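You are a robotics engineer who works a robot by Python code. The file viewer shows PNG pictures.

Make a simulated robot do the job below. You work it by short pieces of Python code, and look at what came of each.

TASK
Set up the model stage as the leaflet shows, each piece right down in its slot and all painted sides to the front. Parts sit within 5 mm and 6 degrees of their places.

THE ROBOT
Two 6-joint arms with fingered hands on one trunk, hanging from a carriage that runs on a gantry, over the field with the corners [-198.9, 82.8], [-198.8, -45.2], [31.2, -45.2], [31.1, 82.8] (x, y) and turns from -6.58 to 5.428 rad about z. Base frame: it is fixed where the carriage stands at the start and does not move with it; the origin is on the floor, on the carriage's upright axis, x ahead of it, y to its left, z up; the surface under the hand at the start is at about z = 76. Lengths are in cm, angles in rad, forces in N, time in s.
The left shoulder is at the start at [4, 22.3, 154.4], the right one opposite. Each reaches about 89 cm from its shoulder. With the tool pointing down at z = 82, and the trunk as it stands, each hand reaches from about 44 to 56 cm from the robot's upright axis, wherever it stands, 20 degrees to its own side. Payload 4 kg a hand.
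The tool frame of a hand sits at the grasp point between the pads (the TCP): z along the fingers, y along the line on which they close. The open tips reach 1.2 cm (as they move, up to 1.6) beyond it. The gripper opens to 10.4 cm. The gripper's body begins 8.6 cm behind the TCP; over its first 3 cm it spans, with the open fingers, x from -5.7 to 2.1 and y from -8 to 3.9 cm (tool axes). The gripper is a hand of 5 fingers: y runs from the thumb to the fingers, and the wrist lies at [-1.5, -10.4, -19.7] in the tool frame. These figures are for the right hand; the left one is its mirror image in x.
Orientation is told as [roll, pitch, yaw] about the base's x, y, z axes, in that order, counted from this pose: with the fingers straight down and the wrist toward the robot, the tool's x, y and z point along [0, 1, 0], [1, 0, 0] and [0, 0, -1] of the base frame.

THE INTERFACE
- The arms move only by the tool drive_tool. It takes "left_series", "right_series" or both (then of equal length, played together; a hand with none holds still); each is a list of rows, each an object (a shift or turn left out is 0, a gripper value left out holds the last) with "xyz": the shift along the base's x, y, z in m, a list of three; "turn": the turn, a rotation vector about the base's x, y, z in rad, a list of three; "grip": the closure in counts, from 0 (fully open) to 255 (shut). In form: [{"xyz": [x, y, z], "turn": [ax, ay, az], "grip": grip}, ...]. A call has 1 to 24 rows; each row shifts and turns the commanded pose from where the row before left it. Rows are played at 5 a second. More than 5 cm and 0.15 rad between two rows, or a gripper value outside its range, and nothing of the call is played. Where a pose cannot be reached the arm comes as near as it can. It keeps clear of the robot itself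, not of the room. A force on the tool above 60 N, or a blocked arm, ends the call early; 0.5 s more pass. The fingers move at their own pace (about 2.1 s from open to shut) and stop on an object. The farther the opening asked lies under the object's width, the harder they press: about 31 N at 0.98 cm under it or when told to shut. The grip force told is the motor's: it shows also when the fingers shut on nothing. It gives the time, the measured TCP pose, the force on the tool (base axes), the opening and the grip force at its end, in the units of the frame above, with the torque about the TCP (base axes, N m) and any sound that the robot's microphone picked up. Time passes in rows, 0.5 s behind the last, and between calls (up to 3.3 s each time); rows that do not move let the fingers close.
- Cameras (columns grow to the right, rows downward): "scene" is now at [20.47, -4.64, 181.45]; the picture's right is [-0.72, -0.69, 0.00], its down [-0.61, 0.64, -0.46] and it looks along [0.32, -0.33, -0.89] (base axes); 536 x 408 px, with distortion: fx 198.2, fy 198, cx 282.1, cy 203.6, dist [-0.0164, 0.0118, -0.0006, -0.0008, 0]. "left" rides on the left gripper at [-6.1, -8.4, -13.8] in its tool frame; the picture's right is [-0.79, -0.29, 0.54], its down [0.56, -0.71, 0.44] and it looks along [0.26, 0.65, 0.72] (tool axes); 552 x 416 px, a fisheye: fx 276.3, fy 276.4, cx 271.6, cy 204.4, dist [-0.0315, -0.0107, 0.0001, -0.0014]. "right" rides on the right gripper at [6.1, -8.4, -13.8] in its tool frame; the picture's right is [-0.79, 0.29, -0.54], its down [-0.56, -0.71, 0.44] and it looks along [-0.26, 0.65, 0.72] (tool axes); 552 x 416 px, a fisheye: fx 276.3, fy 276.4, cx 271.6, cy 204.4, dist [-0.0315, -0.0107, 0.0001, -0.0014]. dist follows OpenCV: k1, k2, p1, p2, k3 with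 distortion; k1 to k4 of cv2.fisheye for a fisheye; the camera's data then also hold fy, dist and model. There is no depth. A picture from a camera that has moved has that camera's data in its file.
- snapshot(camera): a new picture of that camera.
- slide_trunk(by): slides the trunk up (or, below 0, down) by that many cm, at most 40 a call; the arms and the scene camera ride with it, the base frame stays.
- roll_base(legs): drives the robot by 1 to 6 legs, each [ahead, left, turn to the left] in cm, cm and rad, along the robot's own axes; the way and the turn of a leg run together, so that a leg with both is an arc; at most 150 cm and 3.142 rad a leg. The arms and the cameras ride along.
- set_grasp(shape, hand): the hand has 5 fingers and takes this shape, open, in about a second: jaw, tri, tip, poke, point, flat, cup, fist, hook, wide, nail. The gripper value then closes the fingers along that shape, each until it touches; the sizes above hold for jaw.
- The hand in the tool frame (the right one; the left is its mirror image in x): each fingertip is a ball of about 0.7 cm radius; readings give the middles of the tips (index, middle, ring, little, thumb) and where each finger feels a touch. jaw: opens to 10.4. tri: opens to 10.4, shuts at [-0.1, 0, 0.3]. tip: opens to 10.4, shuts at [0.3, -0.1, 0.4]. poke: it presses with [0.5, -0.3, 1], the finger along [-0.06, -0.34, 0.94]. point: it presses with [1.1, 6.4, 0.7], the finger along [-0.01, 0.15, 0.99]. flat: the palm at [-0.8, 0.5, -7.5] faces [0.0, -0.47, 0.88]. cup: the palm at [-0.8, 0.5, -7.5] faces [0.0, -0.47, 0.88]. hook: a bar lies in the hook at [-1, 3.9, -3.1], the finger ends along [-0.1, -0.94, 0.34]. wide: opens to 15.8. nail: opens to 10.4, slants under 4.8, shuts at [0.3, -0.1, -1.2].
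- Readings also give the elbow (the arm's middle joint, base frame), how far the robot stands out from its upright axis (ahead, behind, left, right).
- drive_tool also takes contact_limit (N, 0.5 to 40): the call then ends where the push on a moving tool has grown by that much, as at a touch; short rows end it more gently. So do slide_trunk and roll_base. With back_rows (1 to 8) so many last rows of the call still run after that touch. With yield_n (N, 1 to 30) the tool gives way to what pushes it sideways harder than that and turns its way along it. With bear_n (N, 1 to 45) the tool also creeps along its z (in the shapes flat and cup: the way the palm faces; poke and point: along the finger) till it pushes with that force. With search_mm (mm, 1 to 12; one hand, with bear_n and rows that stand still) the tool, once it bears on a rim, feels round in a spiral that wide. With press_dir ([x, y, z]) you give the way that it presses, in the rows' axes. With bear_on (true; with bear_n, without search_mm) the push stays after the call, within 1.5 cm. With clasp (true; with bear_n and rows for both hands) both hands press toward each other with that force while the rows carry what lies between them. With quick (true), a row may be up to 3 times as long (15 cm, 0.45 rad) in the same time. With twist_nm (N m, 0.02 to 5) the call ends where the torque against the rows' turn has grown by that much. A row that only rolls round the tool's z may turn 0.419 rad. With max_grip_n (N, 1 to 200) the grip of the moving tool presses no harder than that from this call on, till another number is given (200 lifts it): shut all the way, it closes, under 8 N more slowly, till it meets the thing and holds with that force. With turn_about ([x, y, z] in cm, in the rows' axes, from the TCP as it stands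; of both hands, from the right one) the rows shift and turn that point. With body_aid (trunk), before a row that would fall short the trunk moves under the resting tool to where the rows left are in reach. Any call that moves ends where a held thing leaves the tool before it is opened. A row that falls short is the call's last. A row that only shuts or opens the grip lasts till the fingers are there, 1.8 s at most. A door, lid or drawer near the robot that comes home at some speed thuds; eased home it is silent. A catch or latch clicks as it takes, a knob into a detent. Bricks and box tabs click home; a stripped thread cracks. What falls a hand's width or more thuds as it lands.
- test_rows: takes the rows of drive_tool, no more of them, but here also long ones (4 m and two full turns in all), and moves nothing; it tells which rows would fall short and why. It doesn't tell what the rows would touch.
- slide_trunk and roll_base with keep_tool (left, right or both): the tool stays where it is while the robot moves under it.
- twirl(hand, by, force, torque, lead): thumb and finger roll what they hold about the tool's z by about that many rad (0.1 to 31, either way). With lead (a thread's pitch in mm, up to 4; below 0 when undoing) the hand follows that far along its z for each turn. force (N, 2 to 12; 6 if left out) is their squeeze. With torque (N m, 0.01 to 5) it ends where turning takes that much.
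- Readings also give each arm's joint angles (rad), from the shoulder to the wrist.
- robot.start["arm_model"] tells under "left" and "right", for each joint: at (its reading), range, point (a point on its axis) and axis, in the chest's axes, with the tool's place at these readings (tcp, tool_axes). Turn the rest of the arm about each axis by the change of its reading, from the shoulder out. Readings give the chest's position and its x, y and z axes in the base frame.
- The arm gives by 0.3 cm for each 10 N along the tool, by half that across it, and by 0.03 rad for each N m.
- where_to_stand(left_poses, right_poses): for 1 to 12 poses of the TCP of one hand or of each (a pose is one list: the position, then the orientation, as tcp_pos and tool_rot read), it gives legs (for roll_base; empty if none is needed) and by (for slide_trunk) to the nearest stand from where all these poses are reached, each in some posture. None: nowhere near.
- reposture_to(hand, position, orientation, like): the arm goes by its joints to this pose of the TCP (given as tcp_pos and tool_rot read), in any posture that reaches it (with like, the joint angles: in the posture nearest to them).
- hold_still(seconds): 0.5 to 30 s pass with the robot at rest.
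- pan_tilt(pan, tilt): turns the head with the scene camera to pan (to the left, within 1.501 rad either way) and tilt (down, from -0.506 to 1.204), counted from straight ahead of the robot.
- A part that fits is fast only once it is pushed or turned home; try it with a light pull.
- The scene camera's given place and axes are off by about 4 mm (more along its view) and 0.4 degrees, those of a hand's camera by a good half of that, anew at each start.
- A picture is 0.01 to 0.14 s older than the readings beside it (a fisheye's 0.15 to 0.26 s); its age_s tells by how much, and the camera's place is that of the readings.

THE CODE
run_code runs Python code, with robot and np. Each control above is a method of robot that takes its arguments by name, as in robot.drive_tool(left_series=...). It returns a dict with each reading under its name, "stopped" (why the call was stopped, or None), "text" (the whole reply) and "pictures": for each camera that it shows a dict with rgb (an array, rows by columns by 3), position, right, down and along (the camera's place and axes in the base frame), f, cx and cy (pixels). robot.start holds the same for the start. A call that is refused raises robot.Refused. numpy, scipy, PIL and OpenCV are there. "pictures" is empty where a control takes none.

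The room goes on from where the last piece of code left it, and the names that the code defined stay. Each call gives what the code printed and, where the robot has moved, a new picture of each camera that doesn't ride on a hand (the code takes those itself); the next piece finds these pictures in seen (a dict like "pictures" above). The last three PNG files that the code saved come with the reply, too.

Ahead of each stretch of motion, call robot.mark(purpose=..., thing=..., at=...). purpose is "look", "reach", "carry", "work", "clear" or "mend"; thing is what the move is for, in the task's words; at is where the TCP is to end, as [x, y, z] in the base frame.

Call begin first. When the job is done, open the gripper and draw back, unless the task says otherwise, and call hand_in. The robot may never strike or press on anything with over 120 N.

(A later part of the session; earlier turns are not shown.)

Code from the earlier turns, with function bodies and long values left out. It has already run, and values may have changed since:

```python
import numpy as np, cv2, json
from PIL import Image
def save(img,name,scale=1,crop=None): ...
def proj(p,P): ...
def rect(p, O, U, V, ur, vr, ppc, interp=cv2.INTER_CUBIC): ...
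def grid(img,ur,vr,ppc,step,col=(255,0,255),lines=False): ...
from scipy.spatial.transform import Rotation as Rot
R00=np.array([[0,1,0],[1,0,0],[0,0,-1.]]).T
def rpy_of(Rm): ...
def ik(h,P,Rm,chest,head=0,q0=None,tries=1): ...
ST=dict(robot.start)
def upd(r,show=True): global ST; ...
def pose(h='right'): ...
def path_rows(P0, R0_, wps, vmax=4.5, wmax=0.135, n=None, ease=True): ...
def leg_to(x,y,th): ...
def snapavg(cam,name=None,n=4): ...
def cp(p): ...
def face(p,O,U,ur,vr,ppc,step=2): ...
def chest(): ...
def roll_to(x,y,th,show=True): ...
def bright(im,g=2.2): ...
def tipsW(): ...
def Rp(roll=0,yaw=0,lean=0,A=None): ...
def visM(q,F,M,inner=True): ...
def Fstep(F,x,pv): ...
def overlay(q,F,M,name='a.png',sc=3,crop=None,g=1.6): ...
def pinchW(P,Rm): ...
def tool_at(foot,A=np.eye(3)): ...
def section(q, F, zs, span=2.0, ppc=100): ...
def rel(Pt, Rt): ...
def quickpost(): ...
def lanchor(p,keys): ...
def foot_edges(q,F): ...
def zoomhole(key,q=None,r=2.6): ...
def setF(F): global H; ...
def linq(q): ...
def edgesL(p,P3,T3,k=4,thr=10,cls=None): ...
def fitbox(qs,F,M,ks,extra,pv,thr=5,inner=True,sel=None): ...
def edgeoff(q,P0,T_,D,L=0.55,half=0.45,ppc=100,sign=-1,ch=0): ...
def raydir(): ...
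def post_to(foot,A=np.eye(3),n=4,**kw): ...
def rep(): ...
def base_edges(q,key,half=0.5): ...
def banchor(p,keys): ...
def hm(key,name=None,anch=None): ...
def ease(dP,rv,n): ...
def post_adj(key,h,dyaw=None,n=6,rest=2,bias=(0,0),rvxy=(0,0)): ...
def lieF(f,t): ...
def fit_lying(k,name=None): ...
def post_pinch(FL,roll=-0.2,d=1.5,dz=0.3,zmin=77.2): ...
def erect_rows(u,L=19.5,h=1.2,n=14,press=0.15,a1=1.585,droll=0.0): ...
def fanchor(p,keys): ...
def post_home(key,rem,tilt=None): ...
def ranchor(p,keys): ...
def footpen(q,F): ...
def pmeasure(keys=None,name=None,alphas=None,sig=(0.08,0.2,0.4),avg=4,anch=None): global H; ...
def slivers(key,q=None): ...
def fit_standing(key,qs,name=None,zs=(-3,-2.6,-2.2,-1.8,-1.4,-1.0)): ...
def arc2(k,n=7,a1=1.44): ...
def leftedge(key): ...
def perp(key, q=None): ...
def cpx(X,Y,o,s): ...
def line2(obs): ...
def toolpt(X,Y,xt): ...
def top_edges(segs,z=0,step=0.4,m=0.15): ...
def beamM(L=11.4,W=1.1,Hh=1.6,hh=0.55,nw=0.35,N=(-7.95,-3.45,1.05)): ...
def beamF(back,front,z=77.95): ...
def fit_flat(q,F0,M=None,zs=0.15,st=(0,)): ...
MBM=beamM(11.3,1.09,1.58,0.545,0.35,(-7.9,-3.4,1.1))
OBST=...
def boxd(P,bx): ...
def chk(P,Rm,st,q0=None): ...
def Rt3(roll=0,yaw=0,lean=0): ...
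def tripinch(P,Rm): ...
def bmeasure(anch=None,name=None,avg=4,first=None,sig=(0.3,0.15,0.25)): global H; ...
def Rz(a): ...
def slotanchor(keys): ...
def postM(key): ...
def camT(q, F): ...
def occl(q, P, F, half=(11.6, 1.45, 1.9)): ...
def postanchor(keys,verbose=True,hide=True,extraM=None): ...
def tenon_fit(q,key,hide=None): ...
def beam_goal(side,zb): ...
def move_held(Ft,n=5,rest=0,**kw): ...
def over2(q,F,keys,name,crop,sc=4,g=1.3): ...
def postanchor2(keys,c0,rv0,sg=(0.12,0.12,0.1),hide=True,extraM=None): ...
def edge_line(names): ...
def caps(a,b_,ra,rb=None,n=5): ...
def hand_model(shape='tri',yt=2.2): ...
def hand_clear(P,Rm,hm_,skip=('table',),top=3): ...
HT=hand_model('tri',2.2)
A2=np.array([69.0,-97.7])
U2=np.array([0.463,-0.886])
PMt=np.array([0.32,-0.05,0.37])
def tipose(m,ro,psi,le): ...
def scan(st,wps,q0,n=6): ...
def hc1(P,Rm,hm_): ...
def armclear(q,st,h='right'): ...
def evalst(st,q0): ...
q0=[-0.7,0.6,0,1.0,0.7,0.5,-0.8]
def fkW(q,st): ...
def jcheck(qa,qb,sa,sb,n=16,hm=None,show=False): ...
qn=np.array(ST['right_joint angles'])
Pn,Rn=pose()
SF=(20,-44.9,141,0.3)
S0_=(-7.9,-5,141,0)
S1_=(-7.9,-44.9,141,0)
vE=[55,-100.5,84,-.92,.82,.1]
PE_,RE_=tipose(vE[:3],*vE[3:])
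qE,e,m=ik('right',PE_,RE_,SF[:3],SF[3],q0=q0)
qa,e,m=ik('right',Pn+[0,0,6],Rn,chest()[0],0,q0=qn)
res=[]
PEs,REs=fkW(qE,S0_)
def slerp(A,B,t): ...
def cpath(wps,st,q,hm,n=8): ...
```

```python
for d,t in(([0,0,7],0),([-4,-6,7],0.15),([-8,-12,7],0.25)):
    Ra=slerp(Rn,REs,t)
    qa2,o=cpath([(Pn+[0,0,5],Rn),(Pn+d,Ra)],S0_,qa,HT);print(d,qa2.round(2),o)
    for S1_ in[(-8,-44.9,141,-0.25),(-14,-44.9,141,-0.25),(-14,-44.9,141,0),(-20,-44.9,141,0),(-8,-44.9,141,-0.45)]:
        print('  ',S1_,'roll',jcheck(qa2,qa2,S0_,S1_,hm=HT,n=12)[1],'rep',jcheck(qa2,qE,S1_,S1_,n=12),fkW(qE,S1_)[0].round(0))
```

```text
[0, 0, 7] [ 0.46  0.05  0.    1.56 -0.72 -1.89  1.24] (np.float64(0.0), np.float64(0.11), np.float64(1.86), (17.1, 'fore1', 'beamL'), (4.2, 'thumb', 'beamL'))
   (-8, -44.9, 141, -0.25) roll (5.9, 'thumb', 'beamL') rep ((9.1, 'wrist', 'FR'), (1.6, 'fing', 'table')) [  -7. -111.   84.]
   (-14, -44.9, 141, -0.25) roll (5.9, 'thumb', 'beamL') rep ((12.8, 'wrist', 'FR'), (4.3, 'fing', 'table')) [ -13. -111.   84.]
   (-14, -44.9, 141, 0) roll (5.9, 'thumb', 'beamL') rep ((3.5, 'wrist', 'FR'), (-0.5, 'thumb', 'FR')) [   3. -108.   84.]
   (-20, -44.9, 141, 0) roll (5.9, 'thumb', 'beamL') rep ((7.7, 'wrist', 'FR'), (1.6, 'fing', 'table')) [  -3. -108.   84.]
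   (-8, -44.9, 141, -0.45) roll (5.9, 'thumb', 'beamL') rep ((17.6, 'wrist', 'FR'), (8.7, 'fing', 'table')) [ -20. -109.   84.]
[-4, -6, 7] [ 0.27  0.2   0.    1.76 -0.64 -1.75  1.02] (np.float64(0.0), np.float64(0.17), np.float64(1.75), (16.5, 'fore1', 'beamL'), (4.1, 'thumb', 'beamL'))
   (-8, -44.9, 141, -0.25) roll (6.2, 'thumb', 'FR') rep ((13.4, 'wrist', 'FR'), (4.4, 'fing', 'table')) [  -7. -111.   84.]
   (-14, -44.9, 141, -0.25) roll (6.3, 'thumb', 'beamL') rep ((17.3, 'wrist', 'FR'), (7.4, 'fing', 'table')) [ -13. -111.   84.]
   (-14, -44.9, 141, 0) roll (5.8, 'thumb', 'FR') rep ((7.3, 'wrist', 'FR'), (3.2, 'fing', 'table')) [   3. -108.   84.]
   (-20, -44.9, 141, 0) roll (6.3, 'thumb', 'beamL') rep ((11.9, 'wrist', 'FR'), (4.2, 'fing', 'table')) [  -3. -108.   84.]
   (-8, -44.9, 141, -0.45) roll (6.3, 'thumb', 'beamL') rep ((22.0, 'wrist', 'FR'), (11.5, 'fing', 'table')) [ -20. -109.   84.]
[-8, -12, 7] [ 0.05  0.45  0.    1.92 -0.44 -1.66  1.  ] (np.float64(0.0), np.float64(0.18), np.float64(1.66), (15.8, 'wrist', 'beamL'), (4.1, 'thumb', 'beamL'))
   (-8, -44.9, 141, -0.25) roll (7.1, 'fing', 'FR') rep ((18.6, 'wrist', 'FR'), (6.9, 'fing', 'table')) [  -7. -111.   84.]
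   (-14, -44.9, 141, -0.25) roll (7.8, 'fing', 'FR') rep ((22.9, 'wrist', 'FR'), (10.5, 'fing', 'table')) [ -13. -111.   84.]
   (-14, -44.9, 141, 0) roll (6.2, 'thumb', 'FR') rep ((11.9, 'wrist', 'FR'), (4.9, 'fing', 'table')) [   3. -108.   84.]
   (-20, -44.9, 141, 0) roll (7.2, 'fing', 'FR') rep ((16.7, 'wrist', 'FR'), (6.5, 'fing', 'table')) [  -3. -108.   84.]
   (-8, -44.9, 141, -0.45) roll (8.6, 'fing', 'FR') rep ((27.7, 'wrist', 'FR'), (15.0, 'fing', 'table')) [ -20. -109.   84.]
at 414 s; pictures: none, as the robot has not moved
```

```python
Pn,Rn=pose();d=np.array([-10,-14,7.5]);Ra=slerp(Rn,REs,0.28)
qa2,o=cpath([(Pn+[0,0,5],Rn),(Pn+d,Ra)],(-7.9,-5,141,0),qa,HT);S1_=(-8,-44.9,141,-0.2)
print(qa2.round(2),o,jcheck(qa2,qa2,S0_,S1_,hm=HT,n=12)[1],jcheck(qa2,qE,S1_,S1_,n=12),jcheck(qE,qE,S1_,SF,n=24))
robot.mark(purpose='clear',thing='left beam',at=(Pn+d).tolist())
rows=[{'xyz':[0,0,0.0005],'grip':182},{},{}]+path_rows(Pn,Rn,[(Pn+[0,0,4.5],Rn),(Pn+[-2,-3,6.8],slerp(Rn,Ra,0.2)),(Pn+d,Ra)],vmax=3.5)
print(len(rows),robot.test_rows(right_series=rows)['text'][:300])
r=upd(robot.drive_tool(right_series=rows))
p=snapavg('right','R114');save(p['rgb'],'a.png',2)
```

```text
[-0.06  0.59  0.    1.99 -0.34 -1.64  1.06] (np.float64(0.0), np.float64(0.18), np.float64(1.64), (16.1, 'wrist', 'beamL'), (4.1, 'thumb', 'beamL')) (7.7, 'fing', 'FR') ((18.9, 'wrist', 'FR'), (7.0, 'fing', 'table')) ((9.5, 'wrist', 'FR'), (3.7, 'thumb', 'rack'))
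11 every row is in reach
right fingertips at the last pose, as now bent (base frame): [[34.4, -60.4, 107.5], [32.9, -61.2, 107.8], [30.6, -58.0, 114.1], [29.0, -58.4, 114.7], [32.2, -58.1, 106.8]]
t 417.6 stopped None | R [33.1, -59.28, 107.51] [-0.184, -0.297, -1.039] F [-0.2, -0.2, -0.7] T [0.03, 0.01, 0.0] w 2.88 gf 0.0 | base [-8.24, -5.06, -0.006]
   extra {"right joints allow a turn about the tool's z of": [0.873, -0.524]}
at 418 s; pictures: scene, a.png
```

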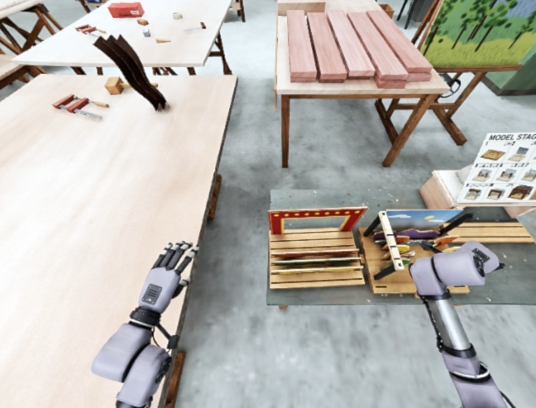

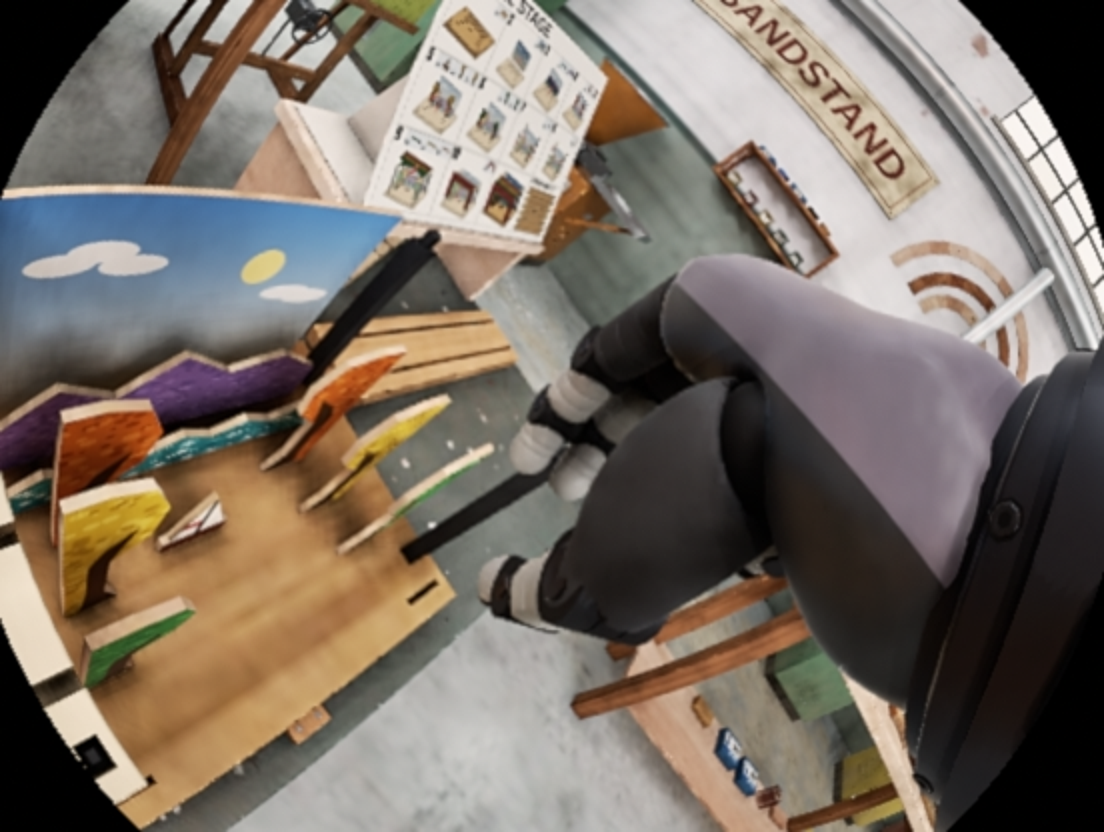

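```python
robot.mark(purpose='reach',thing='second beam',at=[69.0,-98.3,77.3])
r=roll_to(-8,-44.9,-0.2)
c_,h=chest();S1_=(*c_,h);print(S1_)
r=upd(robot.set_grasp(shape='tip',hand='right'))
qc=np.array(ST['right_joint angles']);print(qc,jcheck(qc,qE,S1_,S1_,n=16))
Pe,Re=fkW(qE,S1_);print(Pe,rpy_of(Re))
```

```text
t 420.3 stopped None | R [21.88, -105.74, 107.56] [-0.18, -0.296, -1.235] F [0.2, -0.9, 0.1] T [0.02, 0.03, 0.03] w 2.88 gf 0.0 | base [-7.89, -44.46, -0.197]
(np.float64(-7.9), np.float64(-44.34), np.float64(140.93), np.float64(-0.19839573601810667))
t 421.2 stopped None | R [21.88, -105.76, 107.55] [-0.18, -0.296, -1.235] F [-0.1, 1.0, 0.7] T [0.0, 0.0, -0.02] w 9.83 gf 0.0 | base [-7.89, -44.51, -0.197]
[-0.05  0.57  0.    1.98 -0.35 -1.63  1.04] ((18.1, 'wrist', 'FR'), (6.7, 'fing', 'table'))
[  -3.83 -109.83   84.41] [-0.9  -0.26  0.23]
at 421 s; pictures: scene
```

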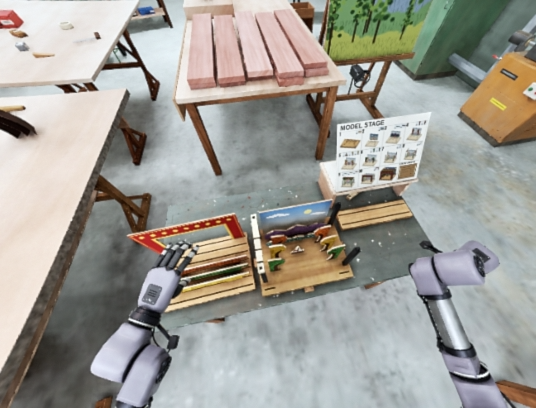

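```python
r=upd(robot.reposture_to(hand='right',position=[float(v) for v in Pe],orientation=[float(v) for v in Rot.from_matrix(Re@R00.T).as_euler('xyz')],like=[float(v) for v in qE]))
print(ST['right_joint angles'],ST['right_elbow'],ST['chest position'],ST['right_fingertips'])
p=snapavg('right','R115');save(bright(p['rgb'],1.2),'a.png',2)
```

```text
t 425.2 stopped None | R [-3.81, -109.9, 84.38] [-0.903, -0.255, 0.232] F [0.9, -0.4, 0.1] T [-0.04, 0.01, -0.03] w 9.88 gf 0.2 | base [-7.89, -44.5, -0.197]
[-0.887, 0.717, 0.0, 1.426, 1.044, 0.66, -1.04] [-30.56, -86.04, 122.2] [-7.9, -44.35, 140.94] [[1.11, 5.64, 0.27], [-0.94, -0.47, -4.75], [-2.65, -0.73, -5.53], [-4.31, -0.87, -6.19], [0.0, -6.01, 0.19]]
at 425 s; pictures: scene, a.png
```

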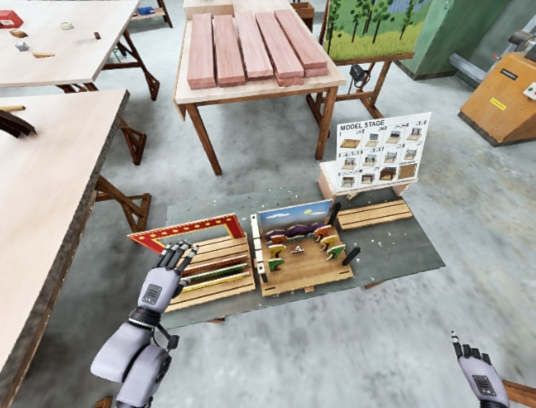

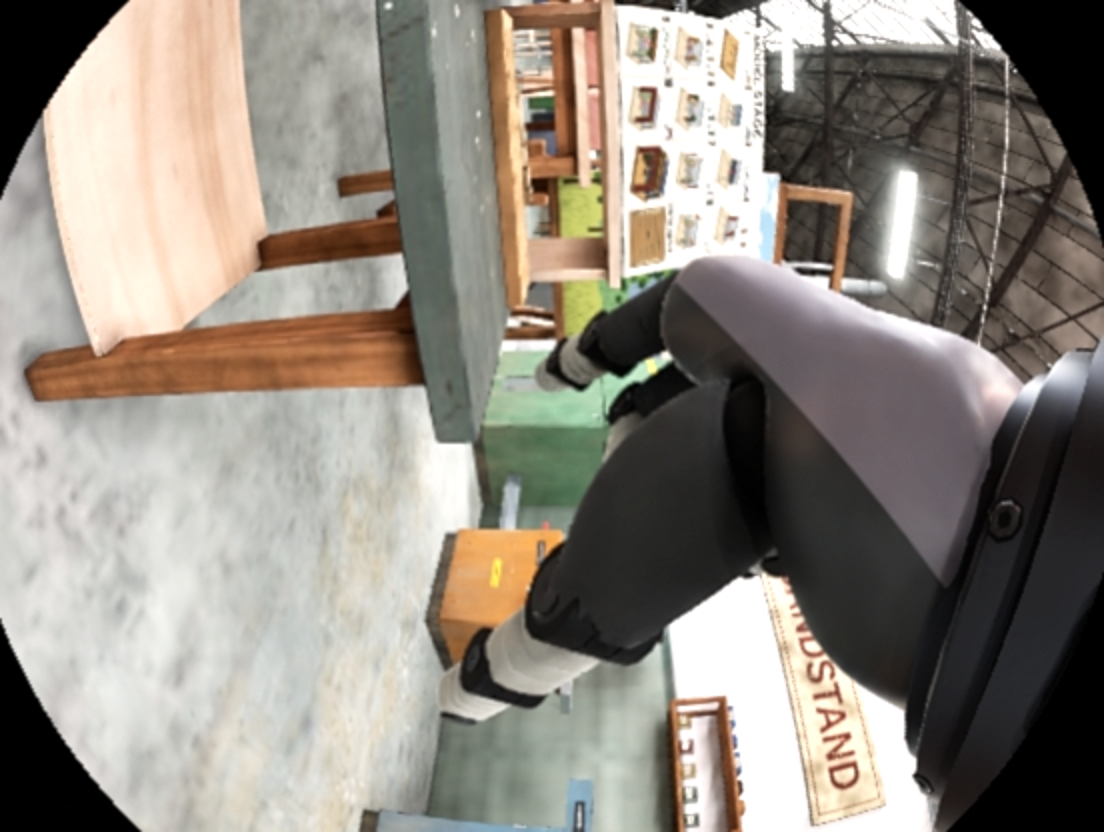

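```python
qc=np.array(ST['right_joint angles']);c_,h=chest();Sa=(*c_,h);Sb=(-4,-44.5,141,0.3);SF=(20,-44.8,141,0.3)
print(cp(p)['position'].round(1),jcheck(qc,qc,Sa,Sb,n=12),jcheck(qc,qc,Sb,SF,n=20))
o=ST['robot x, y, heading'];l1=leg_to(Sb[0]+o[0]-c_[0],Sb[1]+o[1]-c_[1],Sb[3]+o[2]-h)
dd=Rz(-0.3)@np.array([SF[0]-Sb[0],SF[1]-Sb[1],0]);l2=[float(dd[0]),float(dd[1]),0.0];print(l1,l2)
r=upd(robot.roll_base(legs=[l1,l2]));print(chest(),ST['right_joint angles'],ST['right_elbow'])
p=snapavg('right','R116');save(bright(p['rgb'],1.2),'a.png',2);s=snapavg('scene','S201');save(s['rgb'],'b.png',2)
```

```text
[-16.1 -97.6  86.1] ((15.0, 'wrist', 'table'), (5.6, 'thumb', 'table')) ((9.2, 'wrist', 'FR'), (3.6, 'thumb', 'rack'))
[3.9273827590378994, -0.3571519614072414, 0.49849377089252933] [22.83941967701614, -7.379085906609828, 0.0]
t 428.8 stopped None | R [55.27, -100.1, 84.35] [-0.902, -0.261, 0.733] F [-0.3, -0.6, -0.5] T [0.0, -0.03, -0.02] w 9.88 gf 0.0 | base [19.85, -44.58, 0.3]
(array([ 20.24, -44.71, 141.03]), np.float64(0.30271186315671234)) [-0.881, 0.714, 0.0, 1.419, 1.031, 0.667, -1.03] [19.78, -91.42, 122.2]
at 429 s; pictures: scene, a.png, b.png
```

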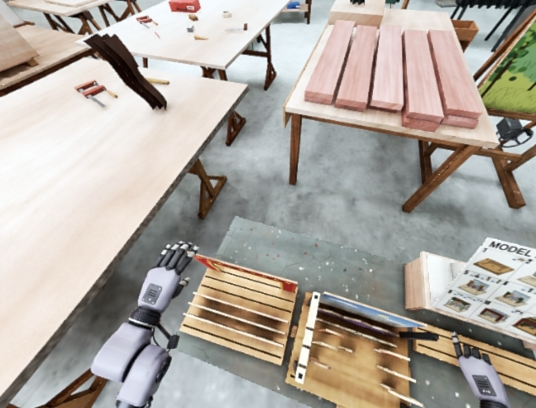

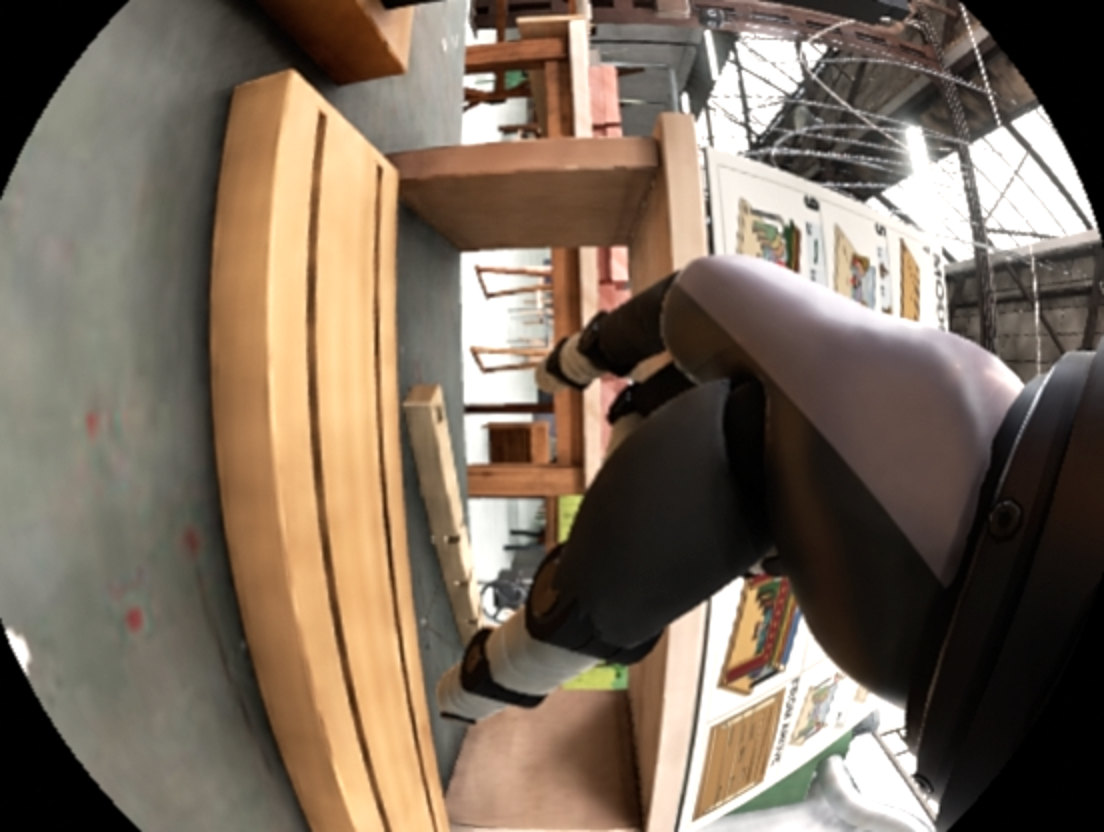

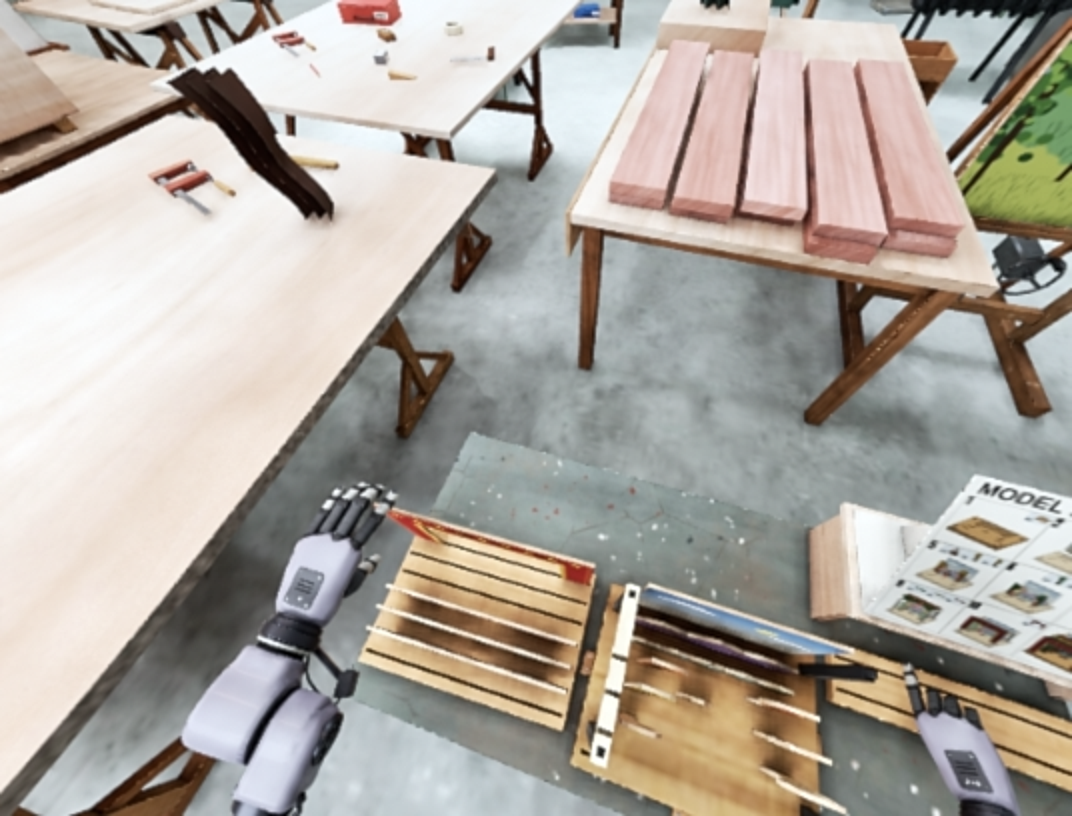

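```python
q=cp(p);print(q['position'])
F2=beamF(np.array(A2)[:2],np.array(A2)[:2]+20*np.array(U2)[:2],77.95)
def ov(q,lines,name='a.png',sc=3,crop=None,g=1.6):
    im=cv2.resize(bright(q['rgb'],g),None,fx=sc,fy=sc,interpolation=cv2.INTER_CUBIC)
    for P,col in lines:
        P=np.atleast_2d(P);ok=(P-q['position'])@q['along']>0
        for uv_ in proj(q,P[ok]): cv2.circle(im,tuple(((uv_+0.5)*sc-0.5).round().astype(int).tolist()),1,col,-1)
    if crop: im=im[crop[1]*sc:crop[3]*sc,crop[0]*sc:crop[2]*sc]
    Image.fromarray(im).save(name)
def ln(a,b,n=40): return np.array(a,float)+(np.array(b,float)-a)*np.linspace(0,1,n)[:,None]
def envl():
    return [(ln([63,-129,90.4],[63,-82.5,90.4],90),(0,255,0)),(ln([63,-129,92.2],[63,-82.5,92.2],90),(0,255,0)),(ln([60.8,-125.5,78.35],[60.8,-86,78.35],90),(0,0,255)),(ln([50.3,-125.5,78.35],[50.3,-86,78.35],90),(0,0,255)),(ln([50.3,-125.5,76.35],[50.3,-86,76.35],90),(0,0,255)),(ln([64,-85,76.35],[64,-85,90.4]),(0,255,0))]
def beaml(F,q,col=(255,0,0)):
    P,T_,sil,inn=visM(q,F,MBM);return [(P[sil|inn],col)]
ov(q,envl()+beaml(F2,q),sc=3,crop=(80,20,400,416))
o=fit_flat(q,F2,st=(-0.5,0,0.5));print(o[0][0],o[0][1][:,0],o[1:4],F2[0],F2[1][:,0])
ov(q,beaml(o[0],q),name='b.png',sc=6,crop=(180,170,270,340),g=2)
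```

```text
[ 38.68 -95.34  86.02]
[  73.93 -106.81   77.85] [-0.44  0.9  -0.01] (np.float64(110.20174960035199), np.float64(0.22828736545593328), 196) [  73.63 -106.56   77.95] [-0.46  0.89  0.  ]
at 429 s; pictures: a.png, b.png
```

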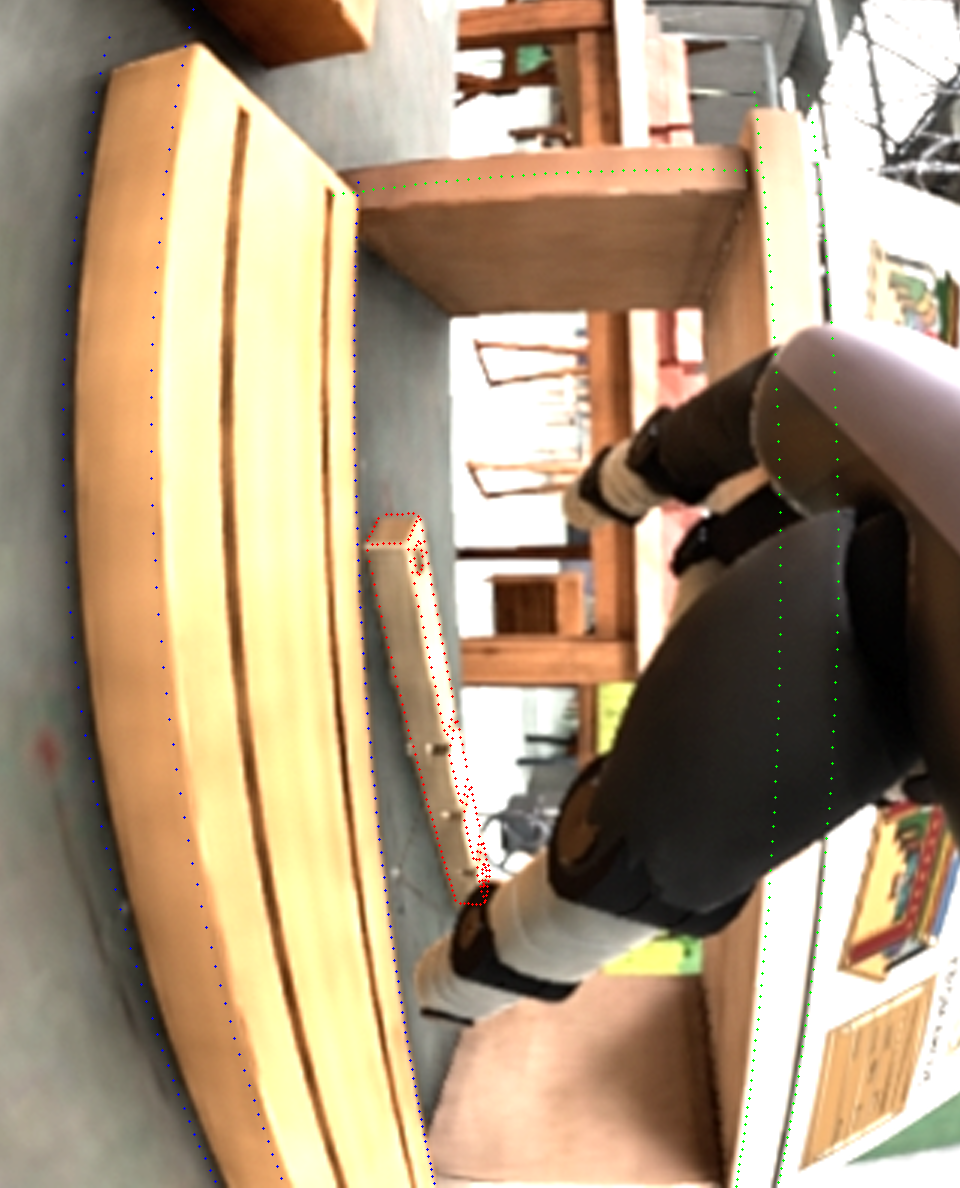

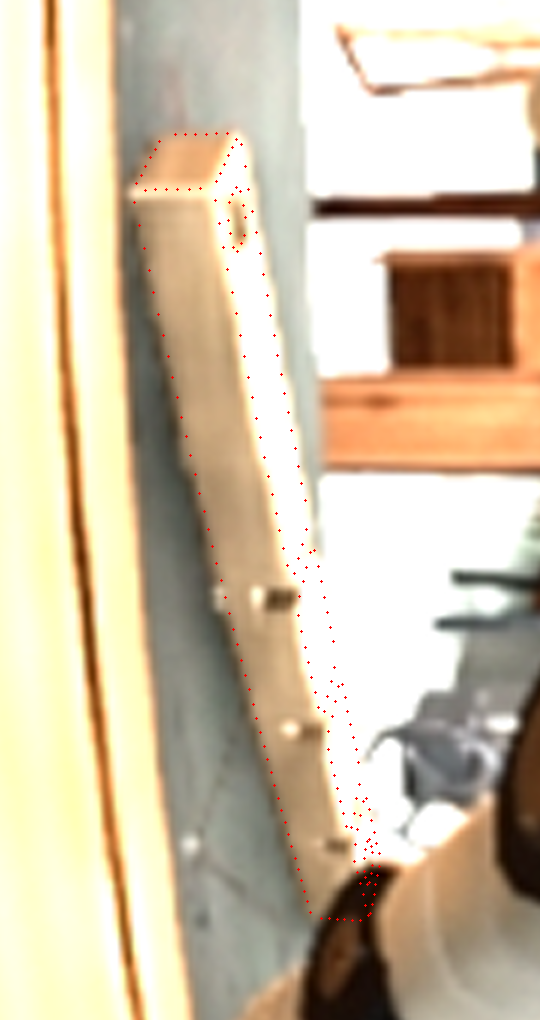

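```python
ims=[]
for k in['R115','R116','R106','R108','R48','R42']:
    q_=cp(k);im=face(q_,[63,0,0],[0,-1,0],(82,100),(86,95),30,step=1) if False else None
    a=rect(q_,[63,0,0],[0,-1,0],[0,0,1],(82,100),(87,94),30);ims.append(grid(a,(82,100),(87,94),30,1));print(k,q_['position'].round(2))
A_=np.vstack([np.hstack(ims[i:i+2]) for i in(0,2,4)]);Image.fromarray(A_).save('a.png');print(A_.shape)
```

```text
R115 [-16.13 -97.56  86.12]
R116 [ 38.68 -95.34  86.02]
R106 [ 37.12 -95.61  96.42]
R108 [ 36.53 -95.52  91.2 ]
R48 [  47.68 -101.37  110.99]
R42 [  41.68 -104.66  112.04]
(630, 1080, 3)
at 429 s; pictures: a.png
```

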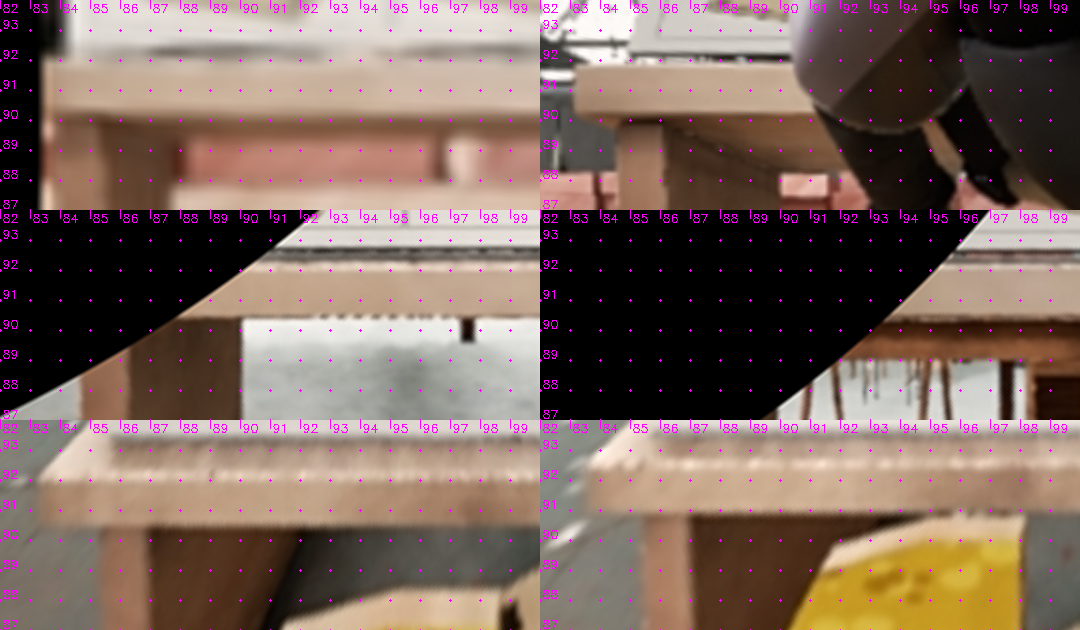

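```python
OBST['panel']=([64,-86,76],[84,-84.3,90.3]);OBST['plate']=([63.1,-129,90.3],[84,-83,92.1])
c_,h=chest();SF=(*c_,h);qc=np.array(ST['right_joint angles'])
HP=hand_model('tip',2.6)
WIN=[[55.3,-100.1,84,-.92,.82,.1],[60,-97.8,81.7,-1.02,.85,.1],[63,-96.5,80.6,-1.06,.85,.12],[64.6,-95.8,79.6,-1.01,.85,.08],[66.2,-95.3,78.35,-.86,.78,.08],[67.8,-95.5,77.5,-.74,.68,.14],[69.4,-98.3,77.35,-.7,.65,.15]]
for o in scan(SF,WIN,qc,n=3): print(o)
P,Rm=pose();print(P+Rm@PMt,fkW(qc,SF)[0],P)
for v in WIN:
    P_,R_=tipose(v[:3],*v[3:]);print((P_+R_@np.array([6.1,-8.4,-13.8])).round(1),(P_+R_@np.array([-1.5,-10.4,-19.7])).round(1),hand_clear(P_,R_,HP,top=4))
```

```text
([57.65, -98.95, 82.85, -0.97, 0.84, 0.1], np.float64(0.0), np.float64(0.38), [1.35, 0.94, 0.65, -1.03], (8.0, 'wrist', 'FR'), [(3.4, 'thumb', 'rack'), (4.2, 'fing', 'rack')])
([60.0, -97.8, 81.7, -1.02, 0.85, 0.1], np.float64(0.0), np.float64(0.49), [1.25, 0.81, 0.65, -1.01], (6.3, 'fore1', 'FR'), [(2.3, 'thumb', 'rack'), (2.8, 'curl', 'plate')])
([61.5, -97.15, 81.15, -1.04, 0.85, 0.11], np.float64(0.0), np.float64(0.56), [1.19, 0.75, 0.66, -0.99], (4.6, 'fore1', 'FR'), [(1.7, 'thumb', 'rack'), (1.9, 'curl', 'plate')])
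([63.0, -96.5, 80.6, -1.06, 0.85, 0.12], np.float64(0.0), np.float64(0.63), [1.13, 0.69, 0.67, -0.96], (2.9, 'fore1', 'FR'), [(1.2, 'thumb', 'rack'), (1.3, 'cam', 'table')])
([63.8, -96.15, 80.1, -1.04, 0.85, 0.1], np.float64(0.0), np.float64(0.64), [1.13, 0.69, 0.62, -0.97], (2.6, 'fore1', 'FR'), [(1.0, 'thumb', 'rack'), (1.2, 'curl', 'plate')])
([64.6, -95.8, 79.6, -1.01, 0.85, 0.08], np.float64(0.0), np.float64(0.66), [1.14, 0.68, 0.57, -0.97], (2.4, 'fore1', 'FR'), [(0.8, 'thumb', 'rack'), (0.9, 'curl', 'plate')])
([65.4, -95.55, 78.97, -0.94, 0.82, 0.08], np.float64(0.0), np.float64(0.67), [1.18, 0.76, 0.47, -0.98], (2.6, 'fore1', 'FR'), [(0.5, 'curl', 'plate'), (0.5, 'thumb', 'rack')])
([66.2, -95.3, 78.35, -0.86, 0.78, 0.08], np.float64(0.0), np.float64(0.69), [1.2, 0.85, 0.37, -1.0], (2.9, 'fore1', 'FR'), [(0.6, 'thumb', 'rack'), (0.8, 'cam', 'rack')])
([67.0, -95.4, 77.92, -0.8, 0.73, 0.11], np.float64(0.0), np.float64(0.72), [1.19, 0.91, 0.33, -0.97], (2.9, 'fore1', 'FR'), [(0.8, 'cam', 'rack'), (0.8, 'thumb', 'rack')])
([67.8, -95.5, 77.5, -0.74, 0.68, 0.14], np.float64(0.0), np.float64(0.75), [1.17, 0.93, 0.3, -0.92], (3.0, 'fore1', 'FR'), [(1.0, 'thumb', 'rack'), (1.1, 'cam', 'rack')])
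([68.6, -96.9, 77.42, -0.72, 0.66, 0.15], np.float64(0.0), np.float64(0.8), [1.07, 0.73, 0.32, -0.71], (3.4, 'fore1', 'FR'), [(1.2, 'back', 'plate'), (1.3, 'cam', 'rack')])
([69.4, -98.3, 77.35, -0.7, 0.65, 0.15], np.float64(0.0), np.float64(0.86), [0.94, 0.53, 0.35, -0.49], (3.7, 'fore1', 'FR'), [(1.1, 'back', 'plate'), (1.4, 'cam', 'rack')])
[  55.39 -100.12   83.87] [  55.31 -100.1    84.45] [  55.27 -100.1    84.35]
[ 38.7 -95.3  86. ] [ 35.5 -98.3  94.8] [(4.6, 'thumb', 'rack'), (5.3, 'fing', 'rack'), (6.3, 'fing', 'plate'), (6.8, 'curl', 'plate')]
[ 43.2 -93.2  82.1] [ 39.4 -95.7  90.8] [(2.3, 'thumb', 'rack'), (2.8, 'curl', 'plate'), (3.1, 'fing', 'rack'), (3.2, 'cam', 'table')]
[ 46.2 -91.9  80.3] [ 42.  -94.2  88.8] [(1.2, 'thumb', 'rack'), (1.3, 'cam', 'table'), (1.5, 'curl', 'plate'), (2.4, 'back', 'plate')]
[ 47.8 -91.2  80.3] [ 44.2 -93.7  89.2] [(0.8, 'thumb', 'rack'), (0.9, 'curl', 'plate'), (1.0, 'back', 'plate'), (1.3, 'cam', 'rack')]
[ 49.9 -90.   81.4] [ 47.1 -93.1  90.3] [(0.6, 'thumb', 'rack'), (0.8, 'cam', 'rack'), (0.8, 'curl', 'plate'), (1.0, 'back', 'plate')]
[ 52.1 -89.3  81.9] [ 49.3 -93.3  90.4] [(1.0, 'thumb', 'rack'), (1.1, 'cam', 'rack'), (1.2, 'back', 'plate'), (1.3, 'curl', 'plate')]
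[ 53.9 -91.9  82.2] [ 51.2 -96.1  90.6] [(1.1, 'back', 'plate'), (1.4, 'cam', 'rack'), (1.4, 'curl', 'plate'), (2.1, 'thumb', 'rack')]
at 429 s; pictures: none, as the robot has not moved
```

```python
robot.mark(purpose='look',thing='second beam',at=[float(v) for v in pose()[0]])
r=upd(robot.pan_tilt(pan=-0.95,tilt=1.2),False)
robot.mark(purpose='reach',thing='second beam',at=[69.1,-98.3,77.3])
def tw(vs,g=None): return [(*tipose(v[:3],*v[3:]),g) for v in vs]
P,Rm=pose();rows=path_rows(P,Rm,tw(WIN[1:3],160),vmax=1.3)
print(len(rows),robot.test_rows(right_series=rows)['text'][:200])
r=upd(robot.drive_tool(right_series=rows,contact_limit=3));print(ST['right_joint angles'],ST['right_fingertips'],chest())
p=snapavg('right','R117');s=snapavg('scene','S202');save(s['rgb'],'b.png',2)
q=cp(p);ov(q,envl()+beaml(F2,q),sc=2)
```

```text
8 every row is in reach
right fingertips at the last pose, as now bent (base frame): [[66.5, -92.2, 81.7], [59.2, -94.9, 84.1], [58.7, -95.6, 85.7], [58.4, -96.2, 87.3], [58.8, -100.6, 79.3]]
t 434.9 stopped None | R [62.59, -96.58, 81.1] [-1.044, -0.29, 0.785] F [-0.3, -0.1, -0.1] T [-0.03, -0.03, 0.0] w 3.78 gf 0.2 | base [20.37, -44.81, 0.304]
   extra {"right joints allow a turn about the tool's z of": [3.142, -0.524]}
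[-0.531, 0.531, 0.0, 1.127, 0.688, 0.675, -0.962] [[0.79, 2.47, 0.45], [-0.94, -0.47, -4.75], [-2.65, -0.73, -5.53], [-4.31, -0.87, -6.19], [0.01, -2.7, 0.3]] (array([ 20.28, -44.72, 141.03]), np.float64(0.30271186315671234))
at 435 s; pictures: scene, b.png, a.png
```

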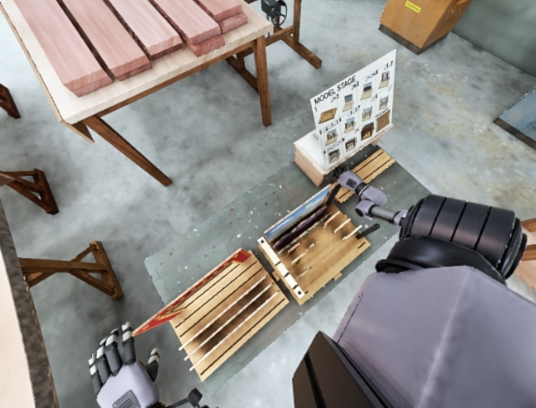

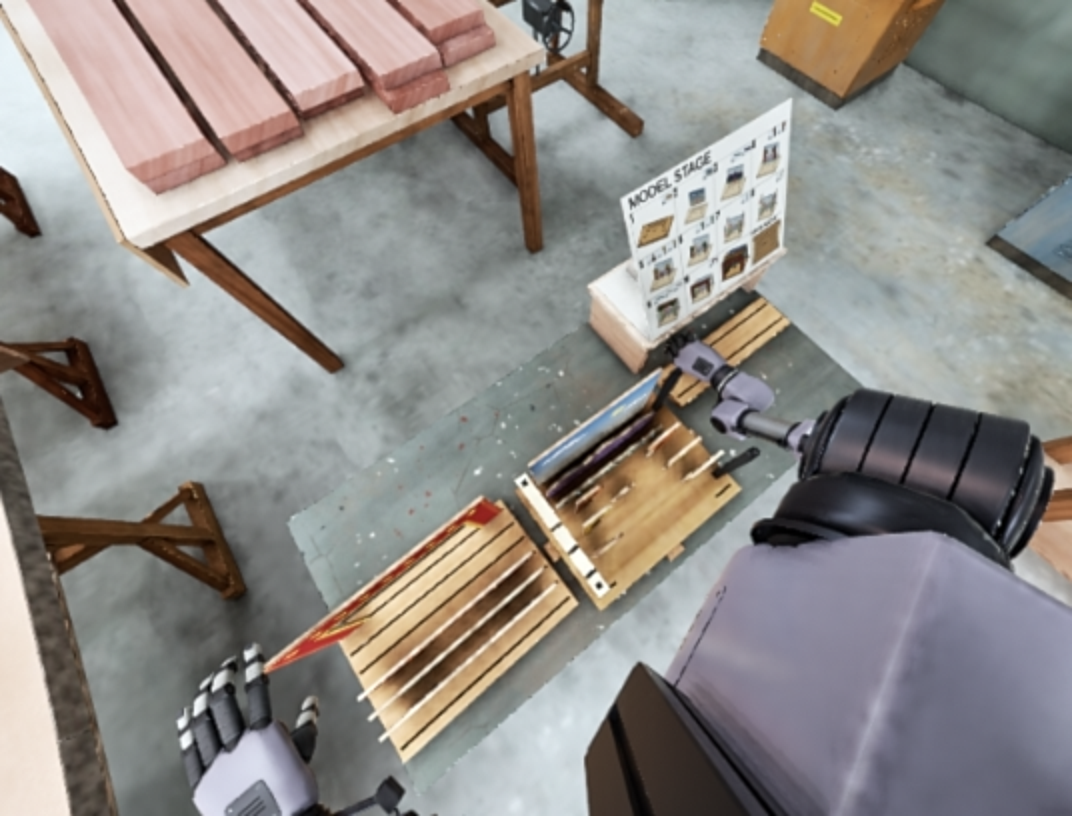

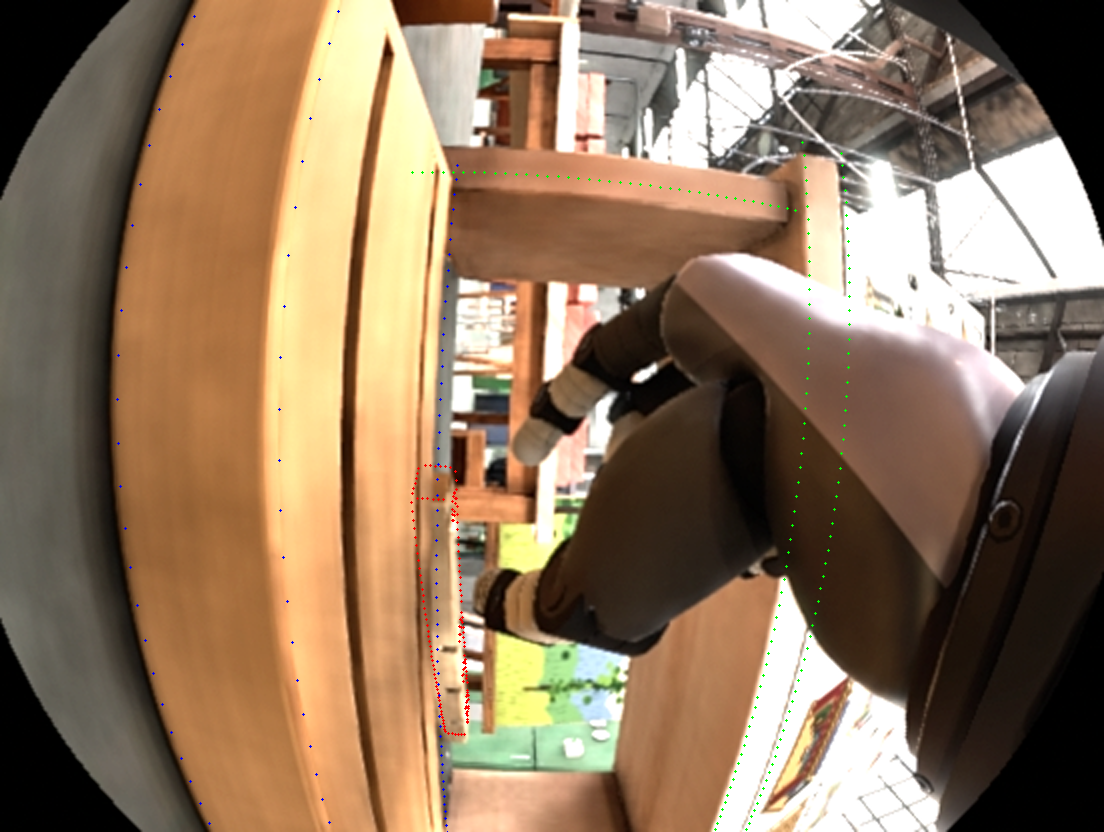

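```python
P,Rm=pose();rows=path_rows(P,Rm,tw(WIN[3:6]),vmax=0.9,wmax=0.06)
print(len(rows),robot.test_rows(right_series=rows)['text'][:200])
r=upd(robot.drive_tool(right_series=rows,contact_limit=3));print(ST['right_joint angles'],tipsW()[[0,4]].round(2),ST.get('right_touch'))
p=snapavg('right','R118');s=snapavg('scene','S203');save(s['rgb'],'b.png',5,crop=(290,130,430,260))
q=cp(p);ov(q,envl()+beaml(F2,q),sc=4,crop=(130,120,400,400),g=2)
```

```text
9 every row is in reach
right fingertips at the last pose, as now bent (base frame): [[69.8, -93.8, 77.9], [65.2, -94.3, 81.9], [65.0, -95.3, 83.4], [64.8, -96.3, 84.9], [65.7, -97.0, 77.0]]
t 438.1 stopped None | R [67.69, -95.41, 77.95] [-0.713, -0.277, 0.566] F [0.4, 0.4, -0.2] T [-0.01, 0.0, 0.01] w 3.78 gf 0.0 | base [20.37, -44.81, 0.304]
   extra {"right joints allow a turn about the tool's z of": [2.793, 0.0]}
[-0.403, 0.583, 0.0, 1.175, 0.935, 0.295, -0.927] [[ 69.73 -93.75  77.8 ]
 [ 65.65 -96.93  76.99]] [[0.64, 1.05, 0.23], [-1.0, 1.08, 0.35], None, None, [-0.08, -1.16, 0.26]]
at 438 s; pictures: scene, b.png, a.png
```

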